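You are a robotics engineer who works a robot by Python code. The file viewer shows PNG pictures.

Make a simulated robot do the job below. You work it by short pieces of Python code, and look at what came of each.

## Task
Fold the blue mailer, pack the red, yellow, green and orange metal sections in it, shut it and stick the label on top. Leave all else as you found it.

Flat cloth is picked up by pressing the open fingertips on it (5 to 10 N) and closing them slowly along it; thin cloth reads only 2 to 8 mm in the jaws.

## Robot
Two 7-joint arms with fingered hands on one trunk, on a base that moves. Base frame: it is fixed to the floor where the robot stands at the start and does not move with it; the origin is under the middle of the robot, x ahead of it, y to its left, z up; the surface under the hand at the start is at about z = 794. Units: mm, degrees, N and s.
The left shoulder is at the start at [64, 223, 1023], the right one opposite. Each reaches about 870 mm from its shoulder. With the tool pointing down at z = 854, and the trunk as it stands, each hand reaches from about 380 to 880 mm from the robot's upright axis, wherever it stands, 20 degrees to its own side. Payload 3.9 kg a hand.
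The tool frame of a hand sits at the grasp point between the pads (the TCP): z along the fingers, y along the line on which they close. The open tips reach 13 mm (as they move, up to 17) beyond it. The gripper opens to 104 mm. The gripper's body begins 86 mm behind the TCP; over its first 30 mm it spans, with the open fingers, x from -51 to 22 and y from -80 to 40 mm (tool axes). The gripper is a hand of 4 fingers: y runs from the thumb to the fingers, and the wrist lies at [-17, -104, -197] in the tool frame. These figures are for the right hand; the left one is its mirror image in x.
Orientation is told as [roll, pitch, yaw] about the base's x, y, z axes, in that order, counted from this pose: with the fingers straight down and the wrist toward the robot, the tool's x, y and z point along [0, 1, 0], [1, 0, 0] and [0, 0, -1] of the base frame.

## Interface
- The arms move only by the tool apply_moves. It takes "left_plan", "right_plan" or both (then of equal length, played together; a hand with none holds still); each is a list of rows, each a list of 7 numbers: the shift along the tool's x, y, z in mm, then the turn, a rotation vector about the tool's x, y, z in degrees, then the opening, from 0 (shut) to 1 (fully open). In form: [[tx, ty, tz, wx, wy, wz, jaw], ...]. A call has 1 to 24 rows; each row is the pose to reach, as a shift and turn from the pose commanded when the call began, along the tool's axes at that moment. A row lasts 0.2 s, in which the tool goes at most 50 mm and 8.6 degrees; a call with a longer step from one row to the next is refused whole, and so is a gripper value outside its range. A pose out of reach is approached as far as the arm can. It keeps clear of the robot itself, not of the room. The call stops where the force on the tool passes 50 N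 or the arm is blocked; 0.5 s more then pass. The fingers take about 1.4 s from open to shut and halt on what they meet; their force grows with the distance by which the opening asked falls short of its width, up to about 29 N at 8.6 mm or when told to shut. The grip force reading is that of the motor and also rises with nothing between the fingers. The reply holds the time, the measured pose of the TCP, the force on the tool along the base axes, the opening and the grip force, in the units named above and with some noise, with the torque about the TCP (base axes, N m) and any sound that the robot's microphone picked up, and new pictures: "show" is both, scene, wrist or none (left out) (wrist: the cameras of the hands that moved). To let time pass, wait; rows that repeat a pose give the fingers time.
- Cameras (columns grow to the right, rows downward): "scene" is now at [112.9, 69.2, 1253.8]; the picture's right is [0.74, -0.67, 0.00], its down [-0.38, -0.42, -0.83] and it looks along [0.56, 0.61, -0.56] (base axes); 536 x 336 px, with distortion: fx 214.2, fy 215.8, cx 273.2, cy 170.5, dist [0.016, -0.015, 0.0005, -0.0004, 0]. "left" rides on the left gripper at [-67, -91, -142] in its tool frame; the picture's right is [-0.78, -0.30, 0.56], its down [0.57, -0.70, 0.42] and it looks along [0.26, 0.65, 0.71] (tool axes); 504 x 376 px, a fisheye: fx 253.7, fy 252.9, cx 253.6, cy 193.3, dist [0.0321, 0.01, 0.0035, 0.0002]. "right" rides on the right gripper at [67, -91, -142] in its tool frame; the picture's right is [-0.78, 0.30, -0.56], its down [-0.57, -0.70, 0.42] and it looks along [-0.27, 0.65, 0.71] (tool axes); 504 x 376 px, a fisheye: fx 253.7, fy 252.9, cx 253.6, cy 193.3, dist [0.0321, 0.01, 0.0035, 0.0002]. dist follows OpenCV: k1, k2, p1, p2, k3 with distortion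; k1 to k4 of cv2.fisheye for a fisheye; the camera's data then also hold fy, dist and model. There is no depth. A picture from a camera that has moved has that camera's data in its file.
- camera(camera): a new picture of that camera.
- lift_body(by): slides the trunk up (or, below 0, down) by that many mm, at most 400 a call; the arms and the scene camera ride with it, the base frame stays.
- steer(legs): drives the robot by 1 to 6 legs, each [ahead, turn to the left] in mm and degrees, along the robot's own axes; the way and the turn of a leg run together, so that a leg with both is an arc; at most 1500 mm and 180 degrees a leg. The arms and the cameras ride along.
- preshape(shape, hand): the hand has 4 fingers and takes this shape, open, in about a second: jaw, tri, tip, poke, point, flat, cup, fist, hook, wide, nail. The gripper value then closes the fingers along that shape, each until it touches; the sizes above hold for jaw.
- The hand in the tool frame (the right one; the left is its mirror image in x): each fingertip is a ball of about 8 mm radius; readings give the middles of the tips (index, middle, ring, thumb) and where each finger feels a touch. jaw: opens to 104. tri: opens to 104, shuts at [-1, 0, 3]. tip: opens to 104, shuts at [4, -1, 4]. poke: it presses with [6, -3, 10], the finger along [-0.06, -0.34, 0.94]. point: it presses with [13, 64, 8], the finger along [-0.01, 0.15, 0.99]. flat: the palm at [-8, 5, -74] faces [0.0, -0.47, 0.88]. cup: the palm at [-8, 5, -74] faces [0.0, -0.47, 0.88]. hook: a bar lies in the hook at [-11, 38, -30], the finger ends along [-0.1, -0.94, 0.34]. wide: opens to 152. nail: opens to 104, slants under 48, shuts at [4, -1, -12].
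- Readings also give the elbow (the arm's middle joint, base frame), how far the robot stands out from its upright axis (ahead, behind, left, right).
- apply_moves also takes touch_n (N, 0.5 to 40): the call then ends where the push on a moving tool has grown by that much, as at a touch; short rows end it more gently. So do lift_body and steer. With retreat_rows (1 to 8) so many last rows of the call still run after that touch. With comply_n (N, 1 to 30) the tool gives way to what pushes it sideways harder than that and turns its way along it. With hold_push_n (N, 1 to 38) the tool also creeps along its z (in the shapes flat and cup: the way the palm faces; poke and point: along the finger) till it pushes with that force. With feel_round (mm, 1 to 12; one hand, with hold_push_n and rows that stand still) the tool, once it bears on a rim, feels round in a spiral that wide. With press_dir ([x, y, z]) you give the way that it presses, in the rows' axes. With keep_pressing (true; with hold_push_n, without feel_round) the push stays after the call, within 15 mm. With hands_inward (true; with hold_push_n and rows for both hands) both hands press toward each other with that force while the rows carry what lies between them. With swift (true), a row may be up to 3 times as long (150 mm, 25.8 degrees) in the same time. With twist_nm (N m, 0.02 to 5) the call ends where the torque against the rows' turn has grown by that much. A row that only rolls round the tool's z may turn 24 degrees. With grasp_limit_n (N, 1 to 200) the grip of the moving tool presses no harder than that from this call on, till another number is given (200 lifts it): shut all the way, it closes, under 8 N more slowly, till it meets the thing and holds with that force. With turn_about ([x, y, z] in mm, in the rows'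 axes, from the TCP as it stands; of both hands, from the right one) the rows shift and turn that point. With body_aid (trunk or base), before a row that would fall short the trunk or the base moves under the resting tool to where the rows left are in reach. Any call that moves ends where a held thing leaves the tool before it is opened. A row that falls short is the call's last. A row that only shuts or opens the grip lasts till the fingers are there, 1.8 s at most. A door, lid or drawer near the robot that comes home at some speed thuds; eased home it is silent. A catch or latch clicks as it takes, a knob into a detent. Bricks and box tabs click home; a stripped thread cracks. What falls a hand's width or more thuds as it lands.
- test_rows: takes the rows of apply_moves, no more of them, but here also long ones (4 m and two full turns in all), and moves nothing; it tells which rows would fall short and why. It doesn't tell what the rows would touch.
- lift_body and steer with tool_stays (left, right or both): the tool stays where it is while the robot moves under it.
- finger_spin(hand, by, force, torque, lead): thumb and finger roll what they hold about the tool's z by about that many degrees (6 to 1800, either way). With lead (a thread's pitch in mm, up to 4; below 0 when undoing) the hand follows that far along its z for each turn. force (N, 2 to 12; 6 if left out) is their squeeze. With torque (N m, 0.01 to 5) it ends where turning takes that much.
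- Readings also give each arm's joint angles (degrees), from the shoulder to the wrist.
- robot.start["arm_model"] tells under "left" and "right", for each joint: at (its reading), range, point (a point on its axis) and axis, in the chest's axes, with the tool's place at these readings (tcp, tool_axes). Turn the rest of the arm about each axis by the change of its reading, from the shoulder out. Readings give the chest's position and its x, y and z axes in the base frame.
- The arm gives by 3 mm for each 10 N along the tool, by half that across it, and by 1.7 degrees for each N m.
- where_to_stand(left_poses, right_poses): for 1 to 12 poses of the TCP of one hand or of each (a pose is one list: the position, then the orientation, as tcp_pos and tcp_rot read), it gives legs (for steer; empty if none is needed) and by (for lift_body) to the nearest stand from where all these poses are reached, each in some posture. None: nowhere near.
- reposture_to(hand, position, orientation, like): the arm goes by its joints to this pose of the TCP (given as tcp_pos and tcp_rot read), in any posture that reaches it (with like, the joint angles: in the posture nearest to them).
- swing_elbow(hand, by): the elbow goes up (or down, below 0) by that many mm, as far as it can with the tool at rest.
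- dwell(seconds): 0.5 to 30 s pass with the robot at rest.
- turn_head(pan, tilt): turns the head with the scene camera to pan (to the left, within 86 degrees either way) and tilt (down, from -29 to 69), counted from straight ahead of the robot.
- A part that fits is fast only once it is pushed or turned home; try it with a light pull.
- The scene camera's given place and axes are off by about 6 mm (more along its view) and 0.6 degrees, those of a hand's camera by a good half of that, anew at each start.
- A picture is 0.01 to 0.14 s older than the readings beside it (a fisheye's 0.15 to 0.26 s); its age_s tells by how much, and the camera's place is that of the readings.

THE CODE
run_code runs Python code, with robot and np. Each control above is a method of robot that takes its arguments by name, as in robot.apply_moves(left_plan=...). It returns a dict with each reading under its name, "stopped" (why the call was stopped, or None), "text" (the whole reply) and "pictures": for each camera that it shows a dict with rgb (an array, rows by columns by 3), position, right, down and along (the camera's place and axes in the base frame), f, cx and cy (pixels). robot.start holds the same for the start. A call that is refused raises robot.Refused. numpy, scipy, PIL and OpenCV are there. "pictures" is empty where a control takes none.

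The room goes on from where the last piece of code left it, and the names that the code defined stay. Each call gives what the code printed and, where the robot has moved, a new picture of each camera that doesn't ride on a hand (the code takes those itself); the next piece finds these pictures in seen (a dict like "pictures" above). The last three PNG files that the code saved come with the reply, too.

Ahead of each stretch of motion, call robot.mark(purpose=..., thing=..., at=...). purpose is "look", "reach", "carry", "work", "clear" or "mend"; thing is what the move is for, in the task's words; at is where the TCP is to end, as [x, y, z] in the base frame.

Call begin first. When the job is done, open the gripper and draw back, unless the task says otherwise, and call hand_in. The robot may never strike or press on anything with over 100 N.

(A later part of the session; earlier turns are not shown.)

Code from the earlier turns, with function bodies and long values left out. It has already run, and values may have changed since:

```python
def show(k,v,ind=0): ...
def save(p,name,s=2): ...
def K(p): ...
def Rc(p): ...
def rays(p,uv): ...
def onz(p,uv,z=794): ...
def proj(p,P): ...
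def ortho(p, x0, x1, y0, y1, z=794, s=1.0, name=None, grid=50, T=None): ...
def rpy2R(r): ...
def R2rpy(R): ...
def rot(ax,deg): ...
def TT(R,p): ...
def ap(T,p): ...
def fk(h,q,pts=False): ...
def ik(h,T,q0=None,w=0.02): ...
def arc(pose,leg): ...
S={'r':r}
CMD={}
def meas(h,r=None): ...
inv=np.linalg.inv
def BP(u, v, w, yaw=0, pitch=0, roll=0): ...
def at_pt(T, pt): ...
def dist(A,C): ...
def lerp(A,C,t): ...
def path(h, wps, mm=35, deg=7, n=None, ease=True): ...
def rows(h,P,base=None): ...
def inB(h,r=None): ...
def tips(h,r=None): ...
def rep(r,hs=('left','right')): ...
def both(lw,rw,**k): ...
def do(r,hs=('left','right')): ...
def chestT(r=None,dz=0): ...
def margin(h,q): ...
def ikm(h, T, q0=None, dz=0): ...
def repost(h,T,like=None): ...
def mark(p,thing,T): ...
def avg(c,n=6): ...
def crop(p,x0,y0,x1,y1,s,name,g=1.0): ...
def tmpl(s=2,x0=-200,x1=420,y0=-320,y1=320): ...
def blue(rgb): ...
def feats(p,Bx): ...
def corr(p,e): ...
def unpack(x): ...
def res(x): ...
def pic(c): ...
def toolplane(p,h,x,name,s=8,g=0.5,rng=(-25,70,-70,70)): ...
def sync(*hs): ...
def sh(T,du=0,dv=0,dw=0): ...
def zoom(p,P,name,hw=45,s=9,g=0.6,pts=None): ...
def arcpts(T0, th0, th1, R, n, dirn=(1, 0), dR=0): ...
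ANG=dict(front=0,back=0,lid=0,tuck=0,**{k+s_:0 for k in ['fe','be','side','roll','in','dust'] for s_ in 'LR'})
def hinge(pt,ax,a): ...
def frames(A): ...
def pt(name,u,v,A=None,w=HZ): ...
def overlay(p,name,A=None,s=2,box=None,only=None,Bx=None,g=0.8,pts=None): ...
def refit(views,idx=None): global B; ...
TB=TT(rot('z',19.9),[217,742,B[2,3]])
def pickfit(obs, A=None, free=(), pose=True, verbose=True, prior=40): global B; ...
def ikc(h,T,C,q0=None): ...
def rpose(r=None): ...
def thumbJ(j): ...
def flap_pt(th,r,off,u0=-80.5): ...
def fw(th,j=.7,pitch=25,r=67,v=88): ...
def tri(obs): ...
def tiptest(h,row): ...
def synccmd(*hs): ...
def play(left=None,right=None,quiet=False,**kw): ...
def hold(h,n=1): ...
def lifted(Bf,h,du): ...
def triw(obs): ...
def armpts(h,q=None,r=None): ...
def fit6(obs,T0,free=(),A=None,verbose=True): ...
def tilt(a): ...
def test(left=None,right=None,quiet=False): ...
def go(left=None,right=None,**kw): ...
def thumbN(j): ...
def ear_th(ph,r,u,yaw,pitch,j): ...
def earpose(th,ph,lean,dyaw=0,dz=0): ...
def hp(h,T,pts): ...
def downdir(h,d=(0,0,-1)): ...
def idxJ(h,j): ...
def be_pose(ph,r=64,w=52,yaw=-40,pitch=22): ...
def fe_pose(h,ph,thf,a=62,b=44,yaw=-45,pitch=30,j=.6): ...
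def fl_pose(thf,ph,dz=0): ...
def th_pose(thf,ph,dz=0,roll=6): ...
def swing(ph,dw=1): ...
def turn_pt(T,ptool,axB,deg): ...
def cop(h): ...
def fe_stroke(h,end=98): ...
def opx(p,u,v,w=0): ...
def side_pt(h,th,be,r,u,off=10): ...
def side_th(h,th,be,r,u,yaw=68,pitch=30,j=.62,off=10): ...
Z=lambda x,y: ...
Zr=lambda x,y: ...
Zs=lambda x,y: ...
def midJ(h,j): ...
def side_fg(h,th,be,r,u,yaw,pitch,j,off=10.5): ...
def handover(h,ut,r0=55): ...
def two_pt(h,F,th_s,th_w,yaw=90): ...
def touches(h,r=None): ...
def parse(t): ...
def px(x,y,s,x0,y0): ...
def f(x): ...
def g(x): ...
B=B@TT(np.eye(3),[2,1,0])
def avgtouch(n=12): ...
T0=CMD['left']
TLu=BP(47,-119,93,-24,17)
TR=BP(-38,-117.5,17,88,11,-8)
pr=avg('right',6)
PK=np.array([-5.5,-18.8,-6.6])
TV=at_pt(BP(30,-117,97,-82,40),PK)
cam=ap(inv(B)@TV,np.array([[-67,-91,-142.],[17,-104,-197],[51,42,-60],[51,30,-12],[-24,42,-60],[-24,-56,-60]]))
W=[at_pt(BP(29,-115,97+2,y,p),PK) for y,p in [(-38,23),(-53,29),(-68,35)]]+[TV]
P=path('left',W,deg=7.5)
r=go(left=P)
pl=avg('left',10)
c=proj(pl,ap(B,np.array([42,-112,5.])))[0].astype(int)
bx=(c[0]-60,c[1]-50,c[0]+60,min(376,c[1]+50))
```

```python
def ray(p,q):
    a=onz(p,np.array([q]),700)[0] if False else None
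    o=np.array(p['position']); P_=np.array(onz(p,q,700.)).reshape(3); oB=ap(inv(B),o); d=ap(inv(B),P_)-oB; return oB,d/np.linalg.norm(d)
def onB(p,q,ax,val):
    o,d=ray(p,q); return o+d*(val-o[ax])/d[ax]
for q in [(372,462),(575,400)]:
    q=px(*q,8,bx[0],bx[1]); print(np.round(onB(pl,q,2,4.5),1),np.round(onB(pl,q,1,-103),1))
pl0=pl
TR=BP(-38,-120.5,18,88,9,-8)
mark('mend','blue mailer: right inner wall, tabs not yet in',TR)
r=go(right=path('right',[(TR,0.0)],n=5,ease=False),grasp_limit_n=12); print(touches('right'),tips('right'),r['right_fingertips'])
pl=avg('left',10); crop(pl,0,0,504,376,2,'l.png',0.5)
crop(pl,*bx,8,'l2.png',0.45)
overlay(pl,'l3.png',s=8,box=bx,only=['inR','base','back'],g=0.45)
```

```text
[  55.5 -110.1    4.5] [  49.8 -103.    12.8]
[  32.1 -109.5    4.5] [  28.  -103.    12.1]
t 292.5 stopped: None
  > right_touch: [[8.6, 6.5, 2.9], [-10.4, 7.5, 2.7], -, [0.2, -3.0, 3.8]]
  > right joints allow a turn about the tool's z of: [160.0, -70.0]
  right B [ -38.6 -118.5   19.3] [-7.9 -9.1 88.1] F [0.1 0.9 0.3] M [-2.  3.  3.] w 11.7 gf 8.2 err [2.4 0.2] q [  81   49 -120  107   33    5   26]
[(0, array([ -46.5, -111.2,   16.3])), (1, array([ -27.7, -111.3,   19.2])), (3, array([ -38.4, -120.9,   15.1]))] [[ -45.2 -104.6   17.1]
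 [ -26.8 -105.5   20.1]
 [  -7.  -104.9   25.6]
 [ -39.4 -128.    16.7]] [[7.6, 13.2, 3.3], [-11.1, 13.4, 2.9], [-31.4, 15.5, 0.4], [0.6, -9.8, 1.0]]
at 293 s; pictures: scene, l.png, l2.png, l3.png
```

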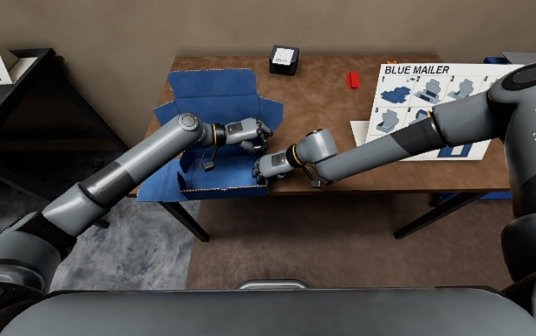

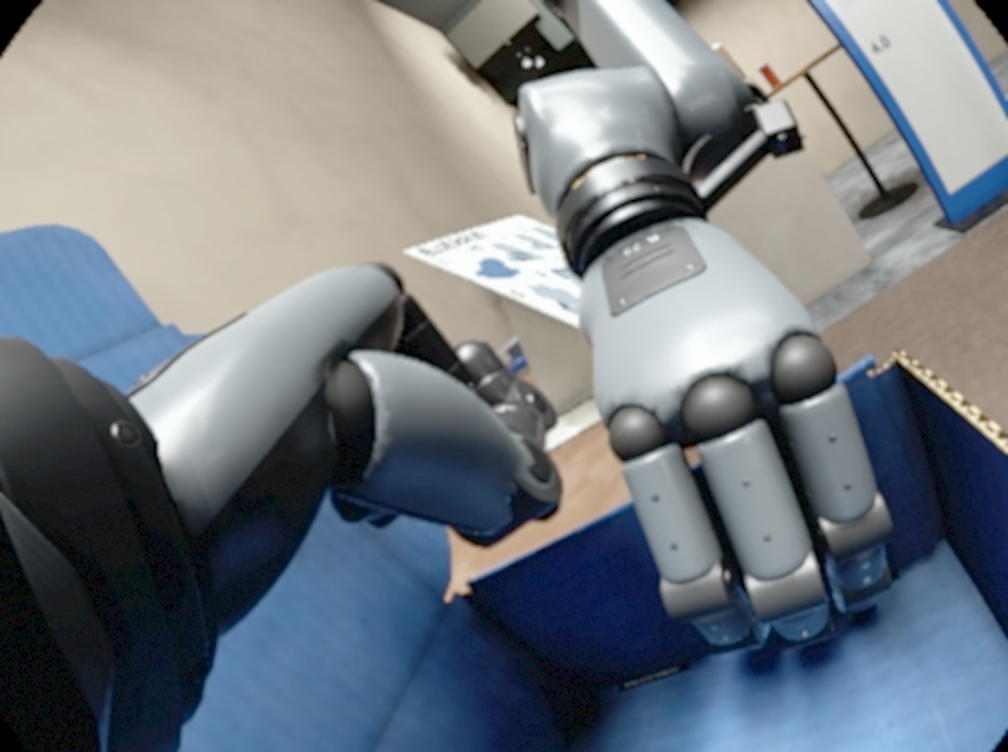

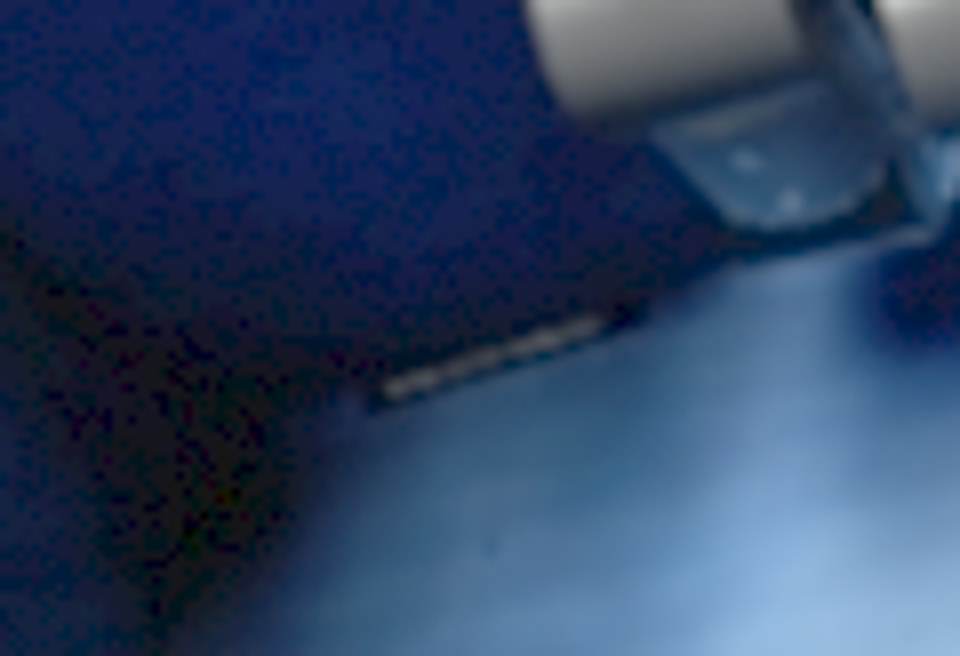

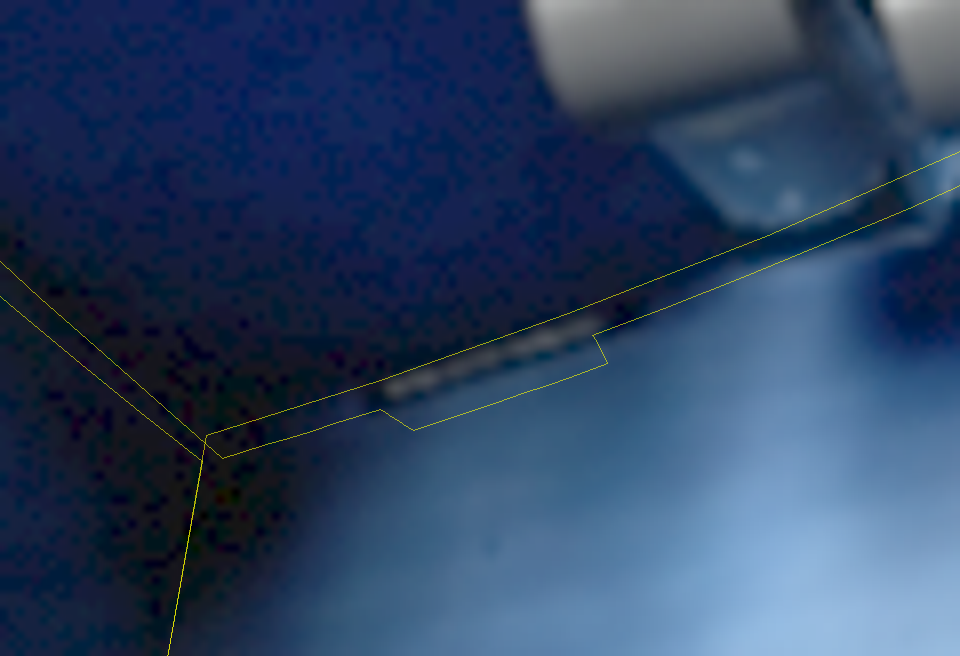

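```python
print(S['r']['left_fingertips'],tips('left')[0],inB('left'))
for q in [(370,412),(640,330)]:
    q=px(*q,8,bx[0],bx[1]); print('slot rim',np.round(onB(pl,q,2,3),1))
for q in [(395,388),(590,324)]:
    q=px(*q,8,bx[0],bx[1]); print('tab',np.round(onB(pl,q,2,4.5),1),np.round(onB(pl,q,1,-118),1))
for q in [(472,583),(630,503),(868,360)]:
    q=px(*q,2,0,0); print('roll',np.round(onB(pl,q,2,81),1),np.round(onB(pl,q,1,-122),1))
pl1=pl
overlay(pl,'l3.png',s=7,box=(210,220,340,330),only=['inR','rollR','sideR','back'],g=0.4,pts=tips('left')[:1])
overlay(pl,'l2.png',s=8,box=(400,160,504,310),only=['inR','rollR','sideR','front'],g=0.5)
```

```text
[[-6.3, -14.0, -3.3], [10.7, -3.7, -45.9], [31.0, -7.1, -54.1], [-18.1, 16.4, -41.7]] [  29.9 -123.8   98.5] (array([  37.9, -135.7,  105. ]), array([  0.3, -39.8, -82.1]))
slot rim [  57.5 -118.4    3. ]
slot rim [  25.6 -116.7    3. ]
tab [  53.5 -119.2    4.5] [  52.6 -118.     5.8]
tab [  30.4 -118.6    4.5] [  30.1 -118.     5.1]
roll [  76.4 -122.9   81. ] [  75.6 -122.    81.5]
roll [   4.5 -123.3   81. ] [   4.1 -122.    81.7]
roll [ -82.7 -122.    81. ] [ -82.7 -122.    81. ]
at 293 s; pictures: l3.png, l2.png
```

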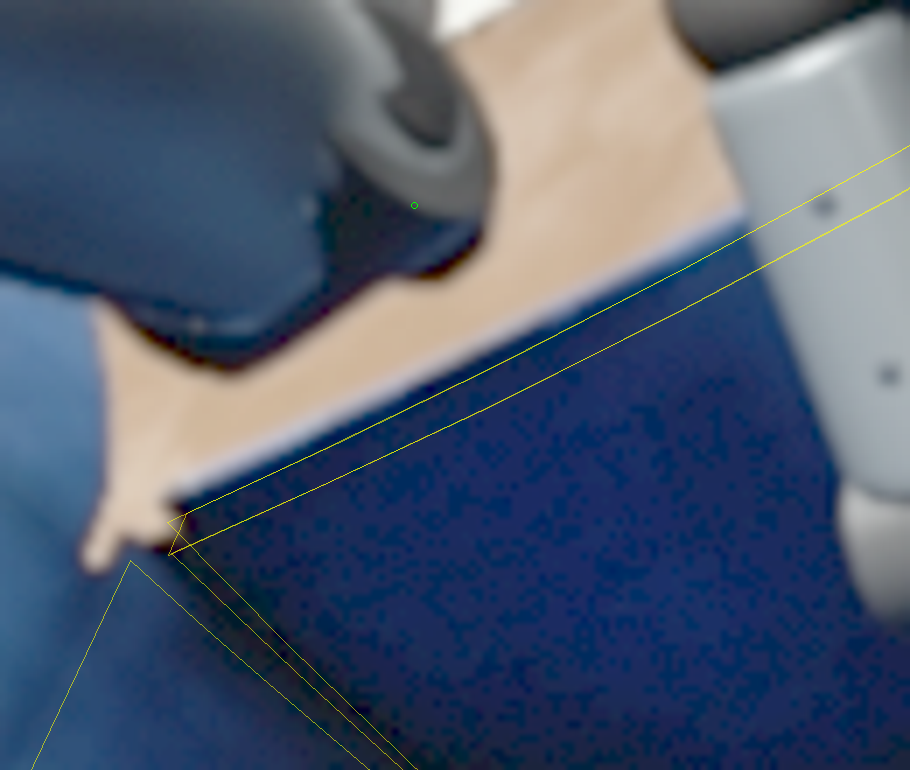

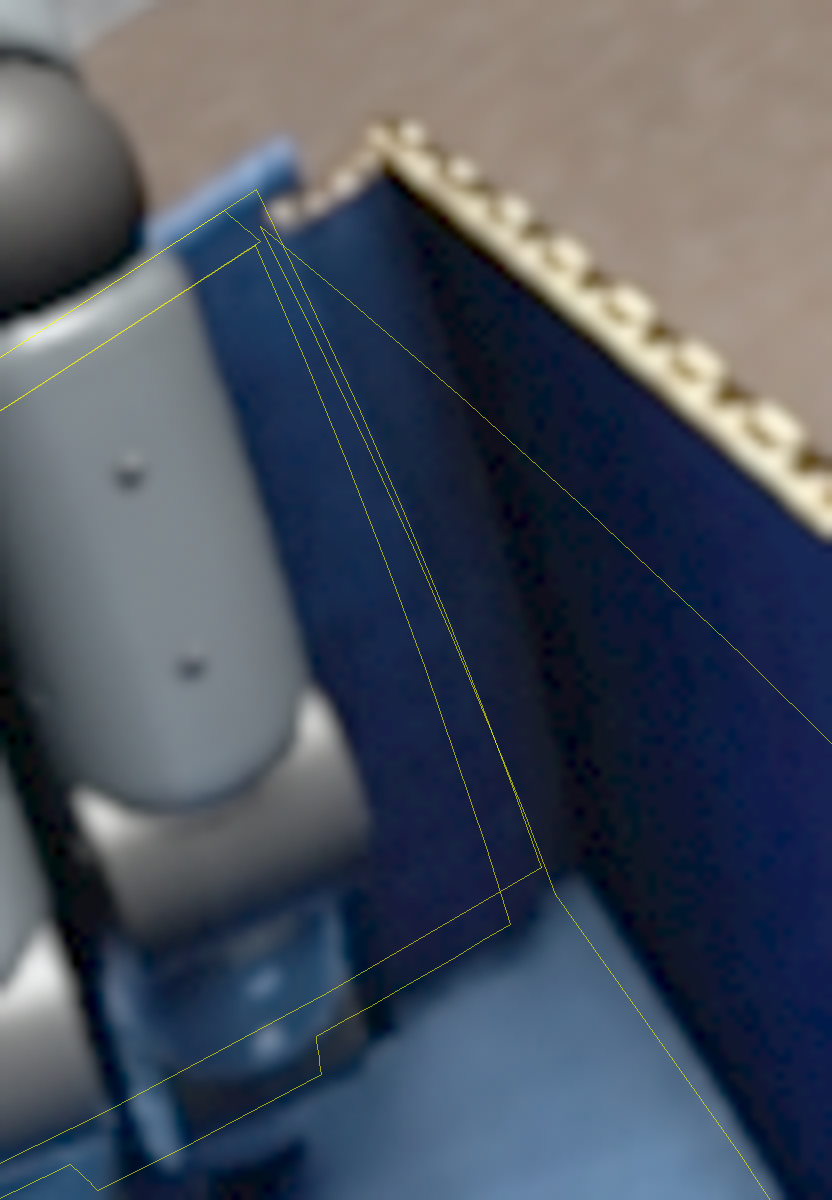

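```python
T0=CMD['left']
mark('work','blue mailer: press the right wall top down till the tabs click',sh(T0,2,4.5,-9))
r=go(left=path('left',[sh(T0,2,4.5,-5)],n=2,ease=False),quiet=True); print(tips('left')[0],touches('left'),r['left_ft_force'])
r=play(left=hold('left',9),hold_push_n=30,press_dir=downdir('left')); rep(r,('right',)); print(r['left_fingertips'],tips('left')[0],touches('left'),touches('right'),r['right_fingertips'])
pl=avg('left',12); crop(pl,0,0,504,376,2,'l.png',0.5)
c=proj(pl,ap(B,np.array([42,-112,5.])))[0].astype(int); bx=(c[0]-60,c[1]-50,c[0]+60,min(376,c[1]+50)); print(bx)
crop(pl,*bx,8,'l2.png',0.45)
overlay(pl,'l3.png',s=7,box=(210,210,340,320),only=['inR','rollR','sideR','back'],g=0.4,pts=tips('left')[:1])
```

```text
[  32.2 -118.5   91.8] [] [-0.1, -0.4, -0.1]
t 295.6 stopped: None
  > left_mean force: [-2.19, 0.06, 22.19]
  > left_touch: [[-7.9, -11.3, 3.6], -, -, -]
  > right_mean force: [1.95, 0.32, -3.53]
  > right_touch: [[8.0, 6.7, 2.8], [-10.9, 5.9, 2.5], -, [-1.2, -4.0, 2.5]]
  > left joints allow a turn about the tool's z of: [150.0, -20.0]
  left B [  39.3 -130.8   92.8] [  0.2 -40.6 -82. ] F [-2.7  0.6 31.2] M [13. 32.  4.] w 0.0 gf 0.1 err [17.5  0.6] q [ 24  44 -36 100 116 -39 -70]
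t 295.6 stopped: None
  > left_mean force: [-2.19, 0.06, 22.19]
  > left_touch: [[-7.9, -11.3, 3.6], -, -, -]
  > right_mean force: [1.95, 0.32, -3.53]
  > right_touch: [[8.0, 6.7, 2.8], [-10.9, 5.9, 2.5], -, [-1.2, -4.0, 2.5]]
  > left joints allow a turn about the tool's z of: [150.0, -20.0]
  right B [ -39.3 -120.7   17.7] [-8.1 -9.1 88.1] F [ 2.7 -1.2 -3.8] M [0. 3. 1.] w 6.7 gf 12.1 err [1.3 0.1] q [  81   49 -120  107   33    5   26]
[[-6.6, -11.8, -1.5], [10.7, -3.7, -45.9], [31.0, -7.1, -54.1], [-18.1, 16.4, -41.7]] [  31.4 -121.9   86.2] [(0, array([  30.6, -125.8,   82.7]))] [(0, array([ -46.6, -113.2,   14.9])), (1, array([ -27.9, -115.1,   17.7])), (3, array([ -37.9, -124.3,   14.8]))] [[8.6, 11.3, 3.3], [-11.0, 12.6, 2.9], [-30.4, 13.5, 0.1], [-0.8, -9.4, 3.0]]
(np.int64(258), np.int64(284), np.int64(378), 376)
at 296 s; pictures: scene, l.png, l2.png, l3.png
```

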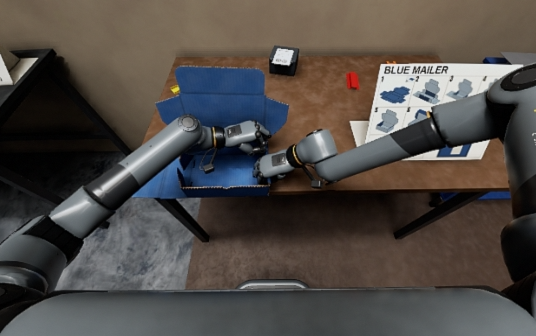

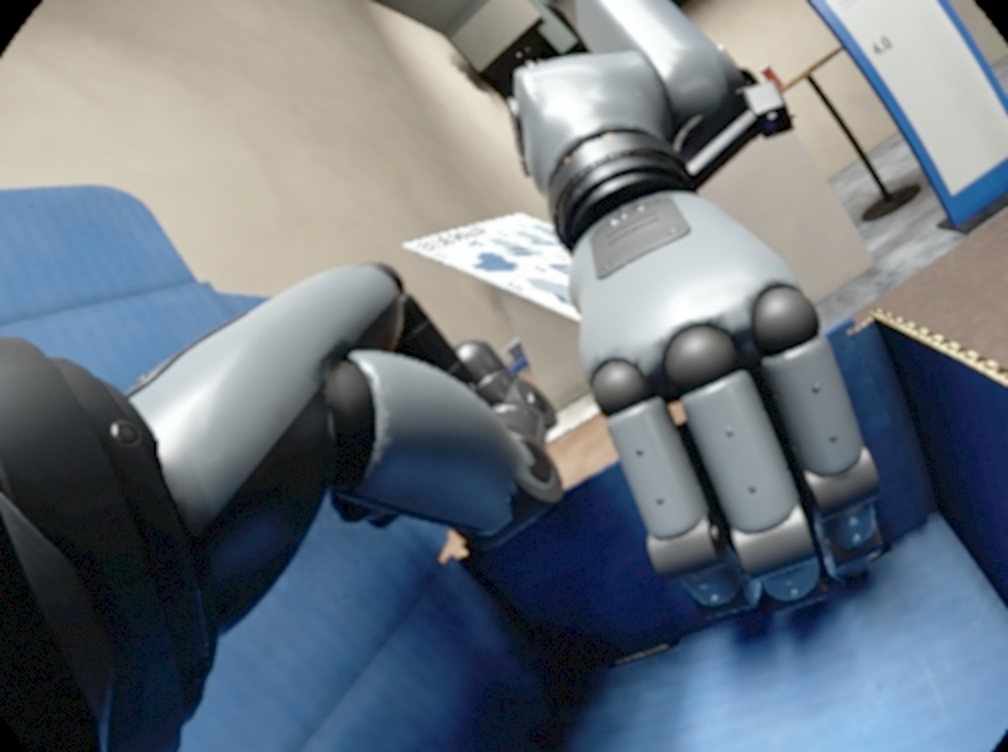

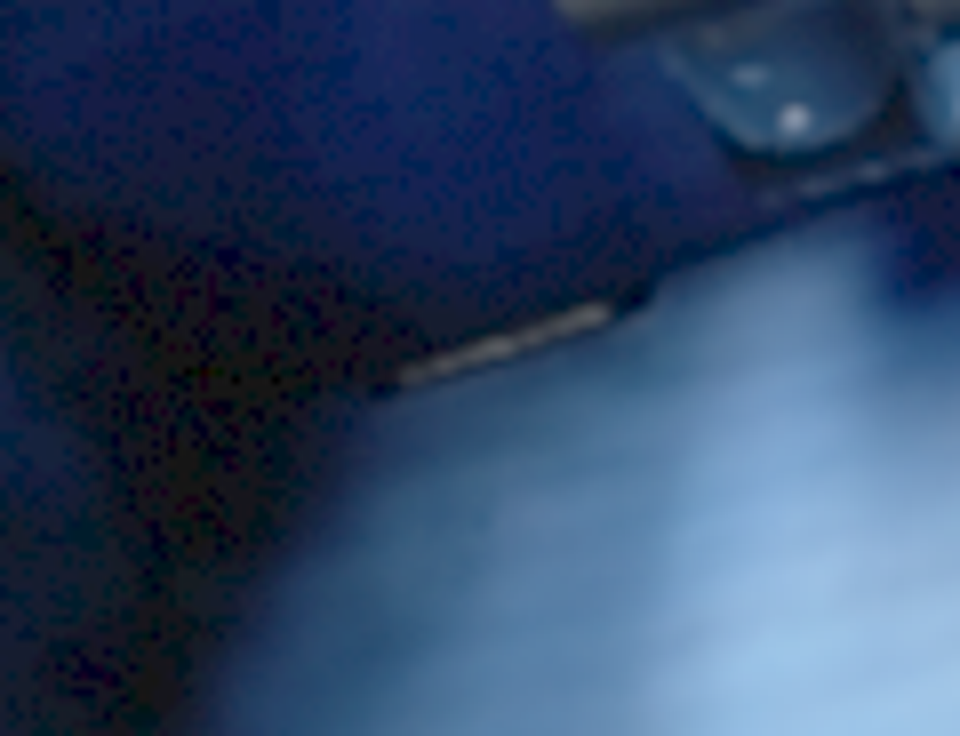

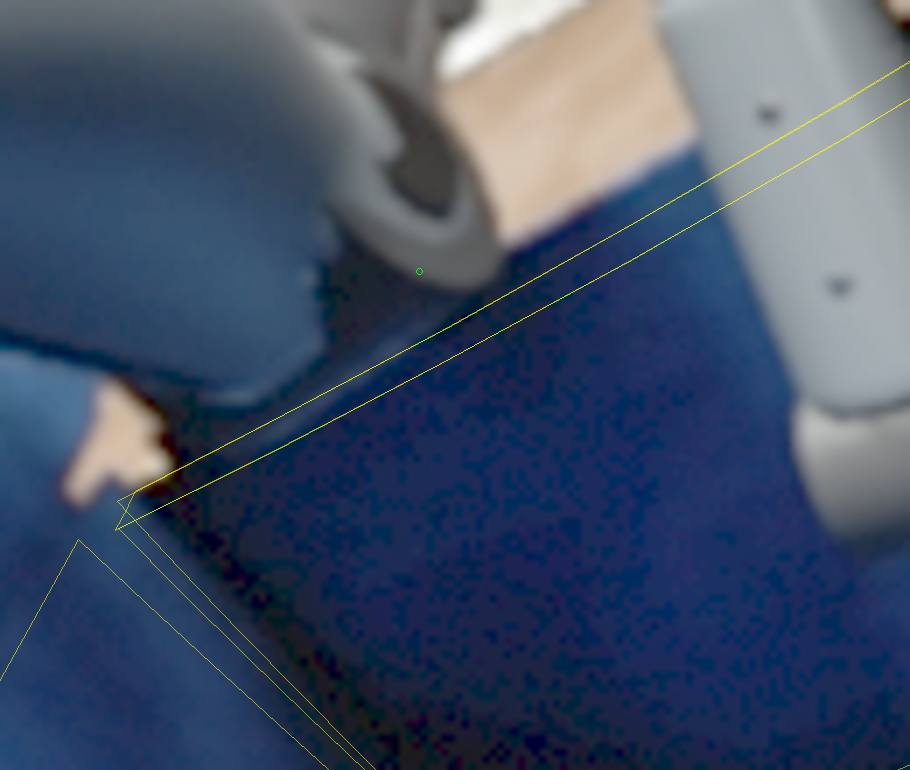

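```python
pl2=pl; bx2=bx
TR=sh(CMD['right'],0,0,8)
r=go(right=[(sh(CMD['right'],0,0,1),0.2),(sh(CMD['right'],0,0,4),0.3),(TR,0.36)],grasp_limit_n=200); rep(r,('left',)); print(touches('right'),touches('left'),tips('left')[0])
pl=avg('left',12); crop(pl,0,0,504,376,2,'l.png',0.5)
crop(pl,*bx,8,'l2.png',0.45)
ps=avg('scene',4); overlay(ps,'s.png',s=5,box=(130,60,300,215))
```

```text
t 297.5 stopped: None
  > left_touch: [[-9.9, -15.0, 4.6], -, -, -]
  > right joints allow a turn about the tool's z of: [160.0, -150.0]
  right B [ -37.2 -119.7   25.7] [-8.1 -9.1 88.1] F [-0.1  0.   0.1] M [ 2. -1.  1.] w 39.1 gf 0.1 err [1.2 0.1] q [  82   49 -121  108   34    6   26]
t 297.5 stopped: None
  > left_touch: [[-9.9, -15.0, 4.6], -, -, -]
  > right joints allow a turn about the tool's z of: [160.0, -150.0]
  left B [  39.5 -131.7   95.4] [  0.1 -40.3 -82. ] F [-0.2  1.4 32.2] M [26. 35. -3.] w 0.0 gf 0.1 err [20.2  0.3] q [ 24  44 -36 100 116 -39 -70]
[] [(0, array([  28.6, -124.7,   82.2]))] [  32.6 -117.6   87.9]
at 298 s; pictures: scene, l.png, l2.png, s.png
```

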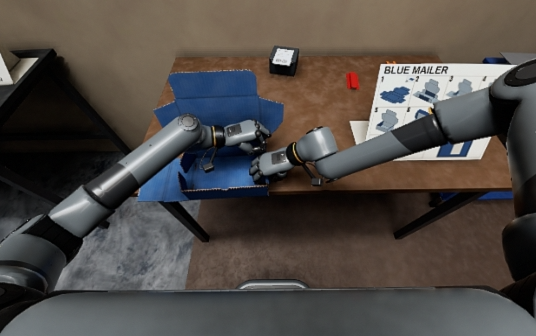

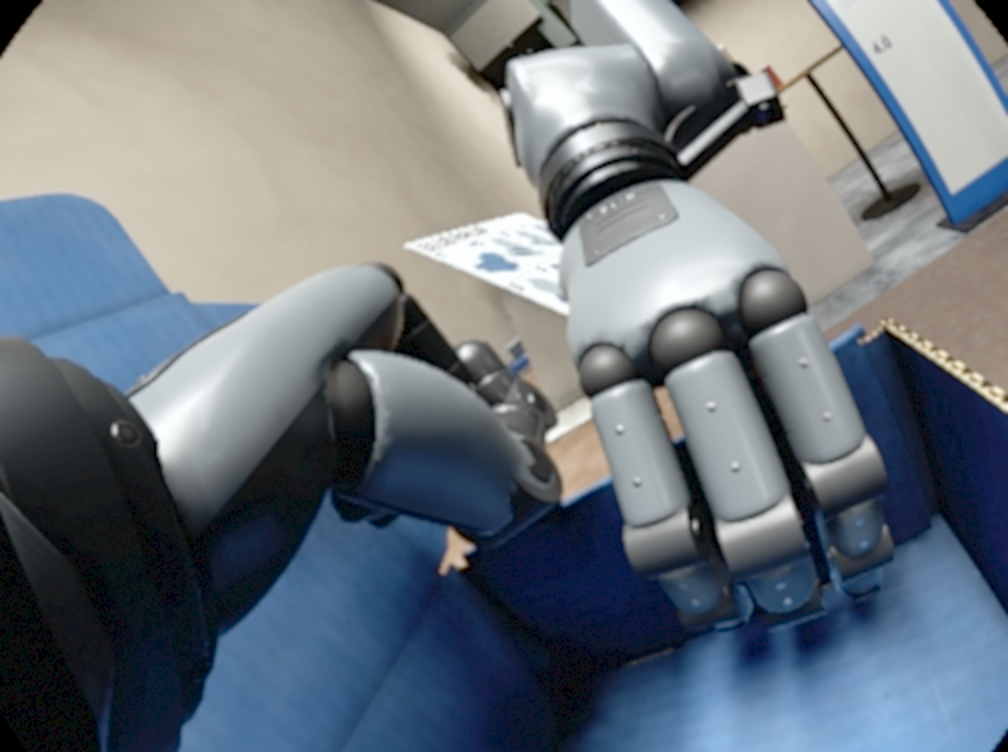

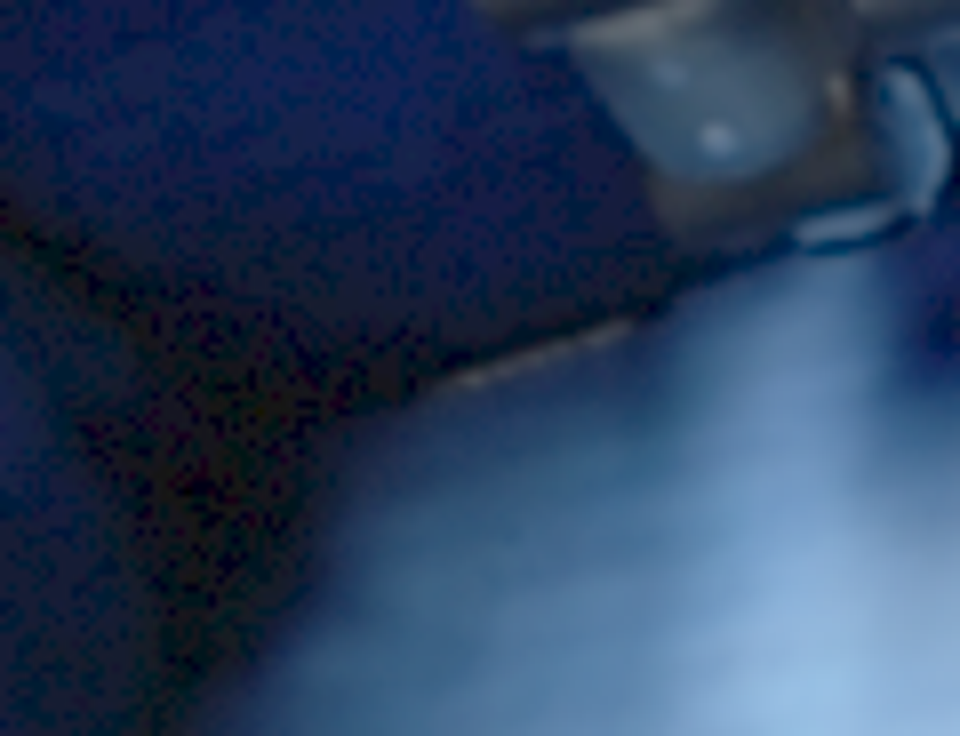

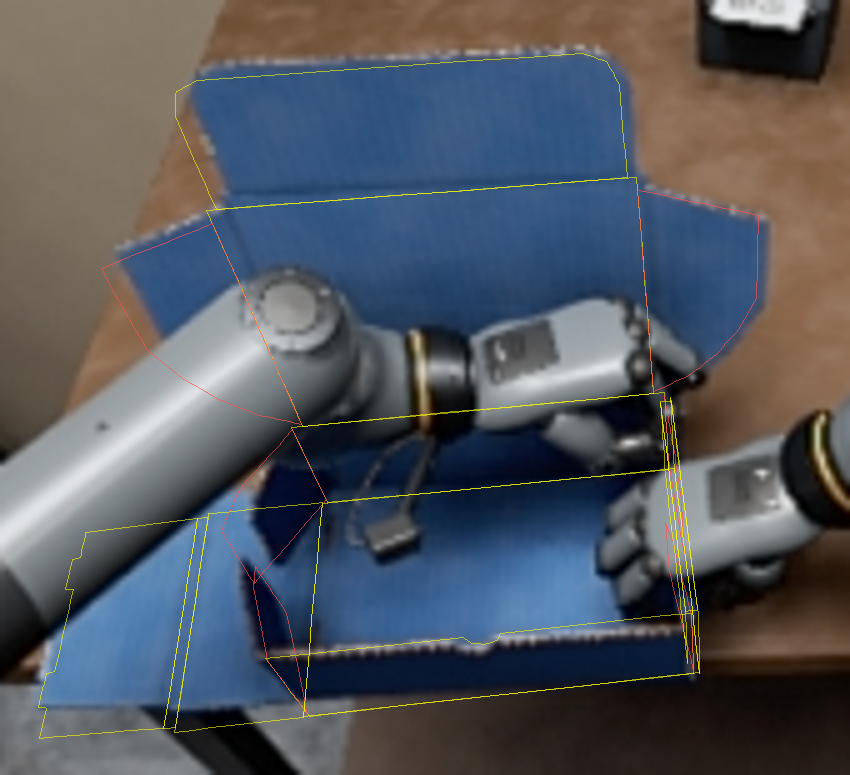

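```python
pr=avg('right',6)
B=B@TT(np.eye(3),[0,-120,0])@TT(rot('z',-3.2),[0,0,0])@TT(np.eye(3),[0,120,0])
ANG.update(front=85,back=85,lid=-1)
overlay(pr,'r.png',s=4,box=(160,110,400,330),only=['sideR','rollR','front','base'],g=0.5)
overlay(pl,'l.png',s=2,only=['sideR','rollR','inR','front','back','base'],g=0.5)
overlay(ps,'s.png',s=5,box=(130,60,300,215))
```

```text
at 298 s; pictures: r.png, l.png, s.png
```

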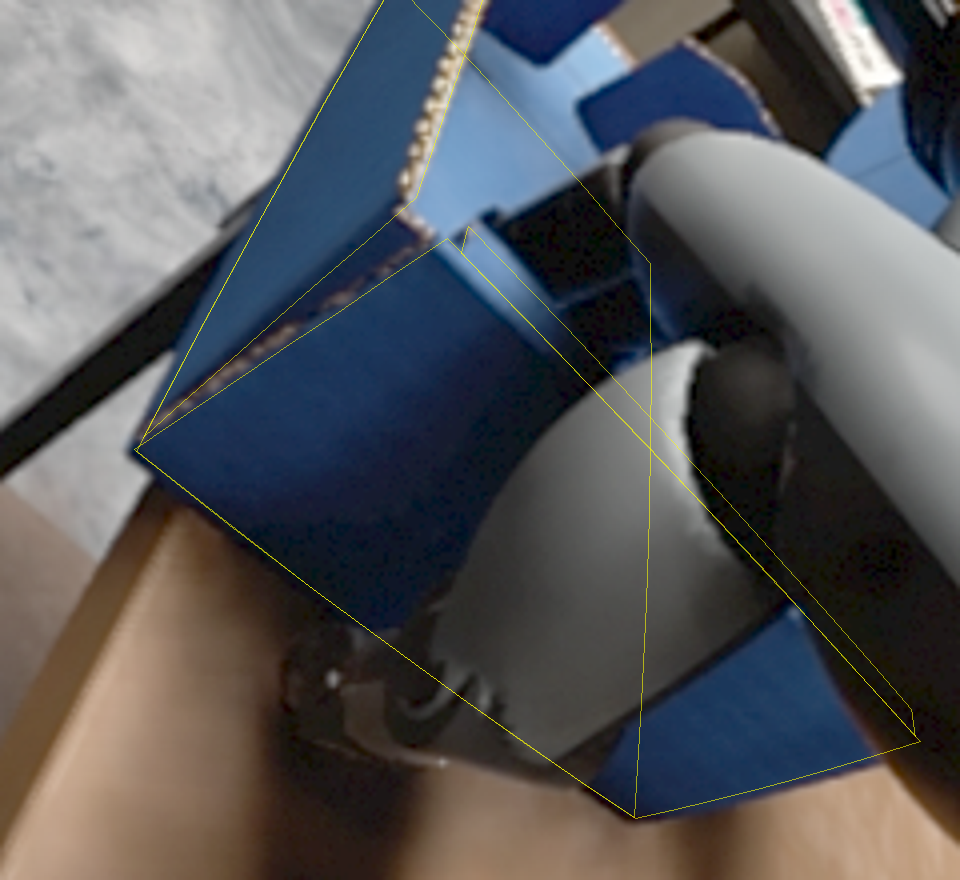

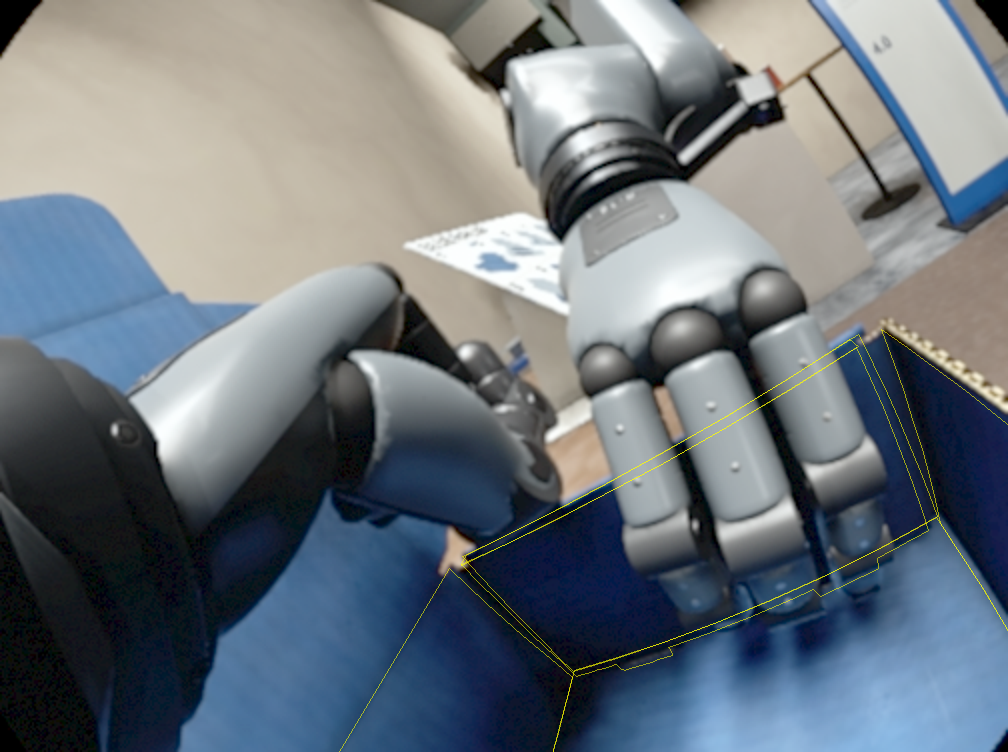

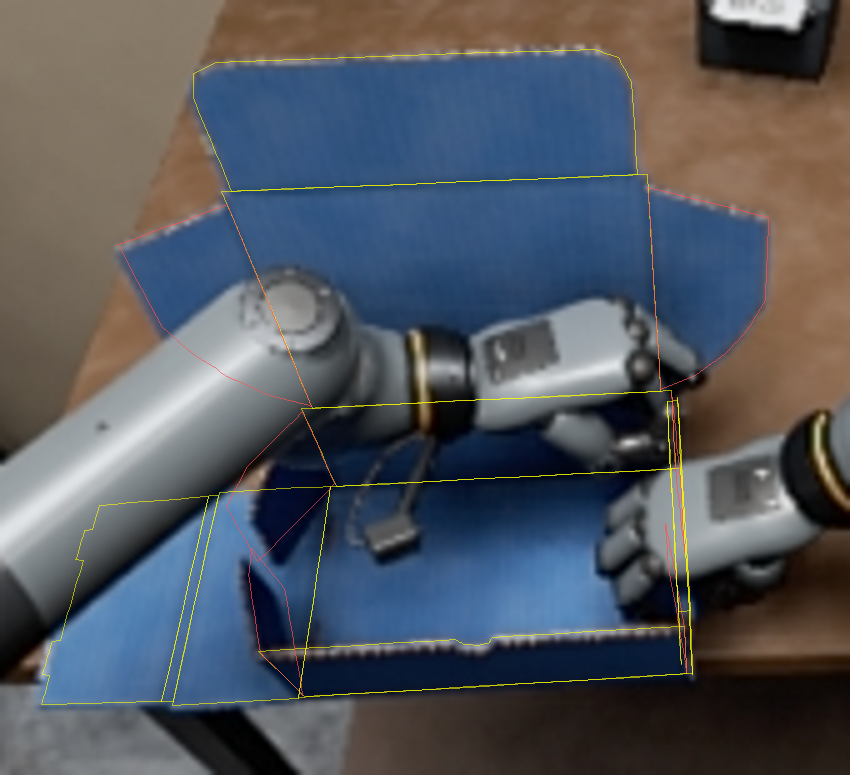

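```python
print('table edge in B',[np.round(ap(inv(B)@TB,np.array([-10,-a,0])),0) for a in (200,330,460)])
j=0.78
TRp=at_pt(BP(-46,-117.5,81.5+9+5,72,3,2),midJ('right',j))
pts=np.array([[-35,38,-68],[-51,20,-80],[-51,-40,-129],[-35,55,-25],[-35,48,0],[11,48,3],[0,-49,2],[67,-91,-142]])
print(np.round(ap(inv(B)@TRp,pts)))
W=[(BP(-53,-119.5,36,84,8,-8),0.4),(BP(-56,-121,75,80,6,-6),0.45),(BP(-59,-128,99,76,5,-3),0.55),(sh(TRp,0,0,4),j),(TRp,j)]
for T,_ in W: print(np.round(ap(inv(B)@T,pts[:2])).tolist(),np.round(ap(inv(B)@T,idxJ('right',_))))
P=path('right',W,mm=22); print(len(P))
mark('reach','blue mailer: top of the right side wall',TRp)
r=go(right=P); rep(r,('left',)); print(tips('right'),touches('right'),touches('left'))
pr=avg('right',6); pl=avg('left',10)
overlay(pr,'r.png',s=4,box=(160,110,400,330),only=['sideR','rollR','front','base'],g=0.5,pts=tips('right'))
overlay(pl,'l.png',s=2,only=['sideR','rollR','inR','front','back','base'],g=0.5,pts=tips('right'))
crop(pl,300,240,490,360,5,'l2.png',0.45)
```

```text
table edge in B [array([-57., 135.,   0.]), array([-62.,   5.,   0.]), array([ -68., -125.,    0.])]
[[ -25. -139.  166.]
 [ -15. -162.  176.]
 [ -33. -222.  222.]
 [ -21. -120.  124.]
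 [ -23. -125.   99.]
 [ -67. -111.   97.]
 [ -86. -207.   93.]
 [-161. -235.  237.]]
[[-25.0, -95.0, 113.0], [-13.0, -116.0, 124.0]] [-58. -90.  35.]
[[-23.0, -96.0, 150.0], [-12.0, -118.0, 162.0]] [-59. -89.  74.]
[[-21.0, -105.0, 172.0], [-11.0, -127.0, 183.0]] [-59. -90.  98.]
[[-25.0, -139.0, 170.0], [-15.0, -162.0, 180.0]] [ -67. -111.  100.]
[[-25.0, -139.0, 166.0], [-15.0, -162.0, 176.0]] [ -67. -111.   96.]
7
t 299.6 stopped: None
  > left_touch: [[-9.1, -9.9, 4.5], -, -, -]
  > right joints allow a turn about the tool's z of: [140.0, -180.0]
  right B [ -71.7 -160.4   96.3] [ 2.1 -3.1 72.2] F [-0.6 -0.7 -0.6] M [1. 1. 3.] w 78.8 gf 0.1 err [1.2 0.2] q [  93   63 -122  128   49   -9   33]
t 299.6 stopped: None
  > left_touch: [[-9.1, -9.9, 4.5], -, -, -]
  > right joints allow a turn about the tool's z of: [140.0, -180.0]
  left B [  40.4 -128.2   91.2] [  0.2 -40.5 -78.8] F [-0.9  1.3 28.8] M [ 5. 30.  2.] w 0.0 gf 0.1 err [15.9  0.5] q [ 24  44 -36 100 116 -39 -70]
[[ -68.6 -112.2   94.9]
 [ -46.2 -117.7   95.2]
 [ -24.7 -125.1   97.3]
 [ -86.9 -206.5   90.8]] [] [(0, array([  30.6, -125.5,   81.3]))]
at 300 s; pictures: scene, r.png, l.png, l2.png
```

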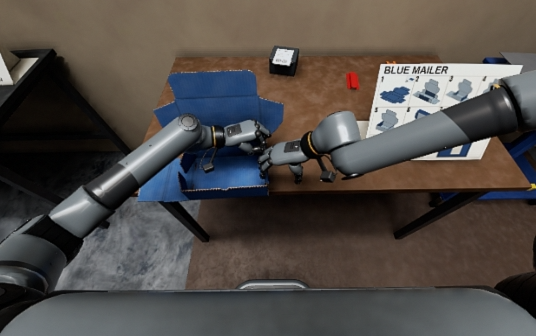

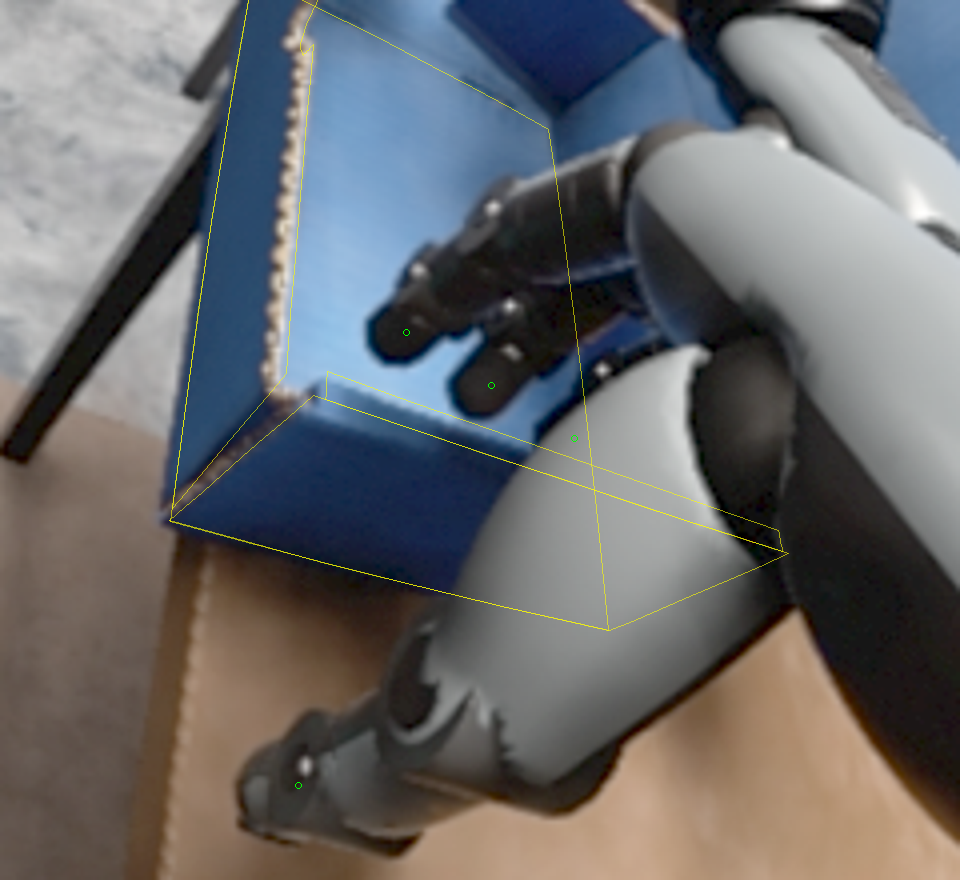

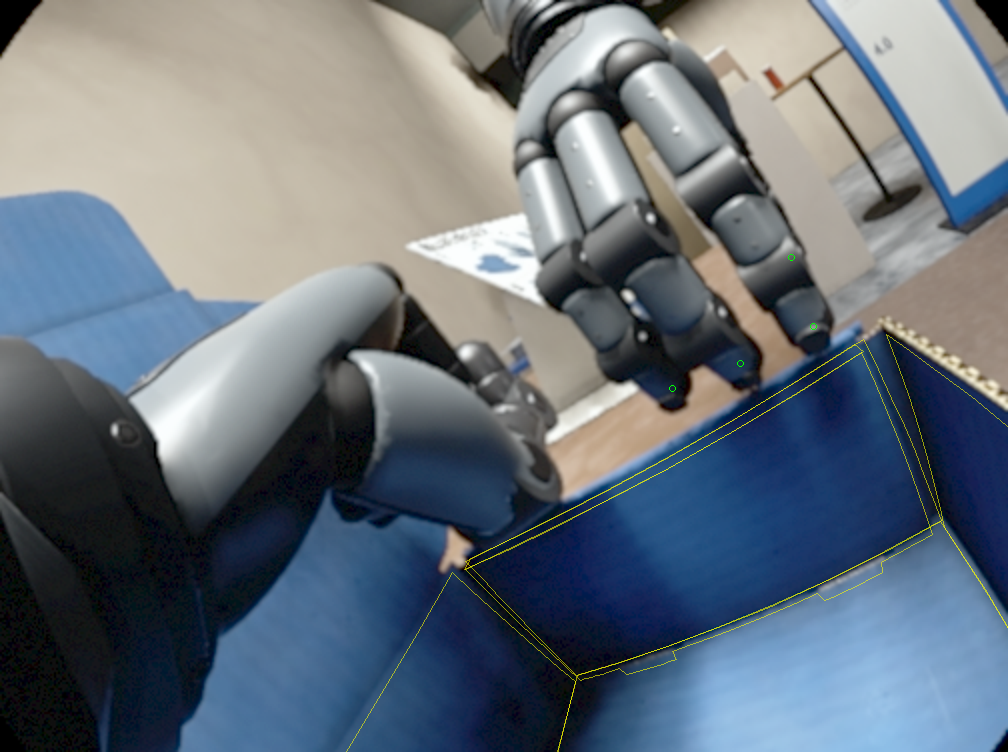

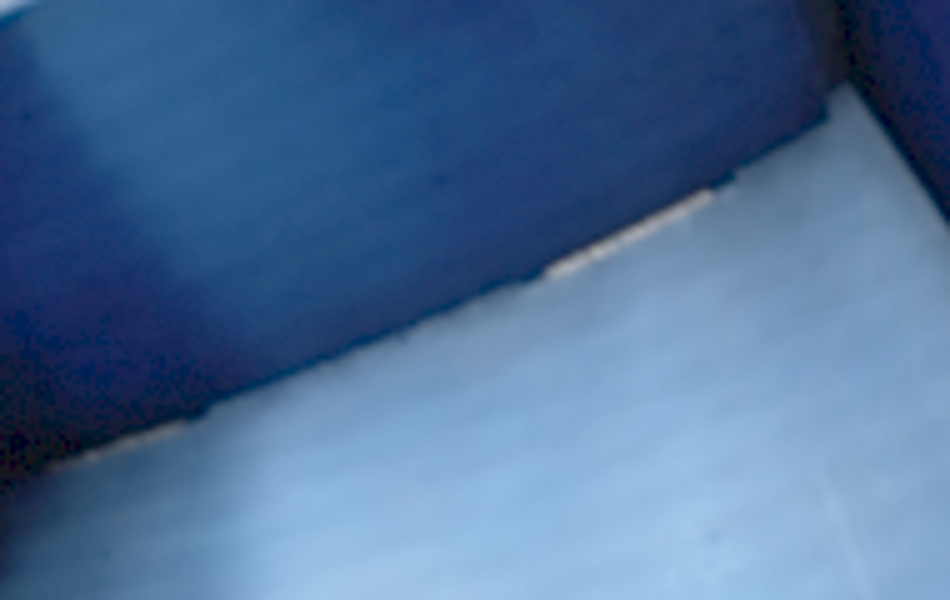

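```python
mark('work','blue mailer: press the right wall top down till the tabs click',sh(CMD['right'],0,0,-6))
r=play(right=hold('right',9),hold_push_n=28,press_dir=downdir('right')); rep(r,('left',)); print(tips('right'),touches('right'),touches('left'))
pr=avg('right',6); pl=avg('left',10)
overlay(pr,'r.png',s=4,box=(160,110,400,330),only=['sideR','rollR','front','base'],g=0.5,pts=tips('right'))
crop(pl,0,0,504,376,2,'l.png',0.5)
crop(pl,300,240,490,360,5,'l2.png',0.45)
```

```text
t 302.4 stopped: None
  > left_mean force: [0.72, 4.51, 28.19]
  > left_touch: [[-9.9, -10.8, 5.2], -, -, -]
  > right_mean force: [-2.28, -3.28, 18.17]
  > right_touch: [-, [-12.1, 45.1, 8.1], [-37.0, 50.9, 8.6], -]
  > right joints allow a turn about the tool's z of: [150.0, -20.0]
  > heard: click, click
  right B [ -69.9 -157.1   84.7] [-0.5 -6.  72.7] F [-7.3 -3.6 29.9] M [ 107. -145.    0.] w 80.8 gf 0.0 err [16.2  3.9] q [  82   65 -115  126   40  -11   33]
t 302.4 stopped: None
  > left_mean force: [0.72, 4.51, 28.19]
  > left_touch: [[-9.9, -10.8, 5.2], -, -, -]
  > right_mean force: [-2.28, -3.28, 18.17]
  > right_touch: [-, [-12.1, 45.1, 8.1], [-37.0, 50.9, 8.6], -]
  > right joints allow a turn about the tool's z of: [150.0, -20.0]
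  > heard: click, click
  left B [  40.7 -126.5   94.6] [  1.  -40.4 -79. ] F [ 6.1  5.8 26.8] M [ 15.  23. -10.] w 0.0 gf 0.1 err [19.3  1. ] q [ 24  44 -36  99 116 -39 -71]
[[ -67.1 -108.9   85.2]
 [ -44.6 -113.1   86.4]
 [ -23.7 -121.9   89.2]
 [ -84.5 -203.1   76.8]] [(1, array([ -44.7, -117.1,   81.4])), (2, array([ -19.2, -119. ,   81.8]))] [(0, array([  30.2, -123.7,   83.5]))]
at 302 s; pictures: scene, r.png, l.png, l2.png
```

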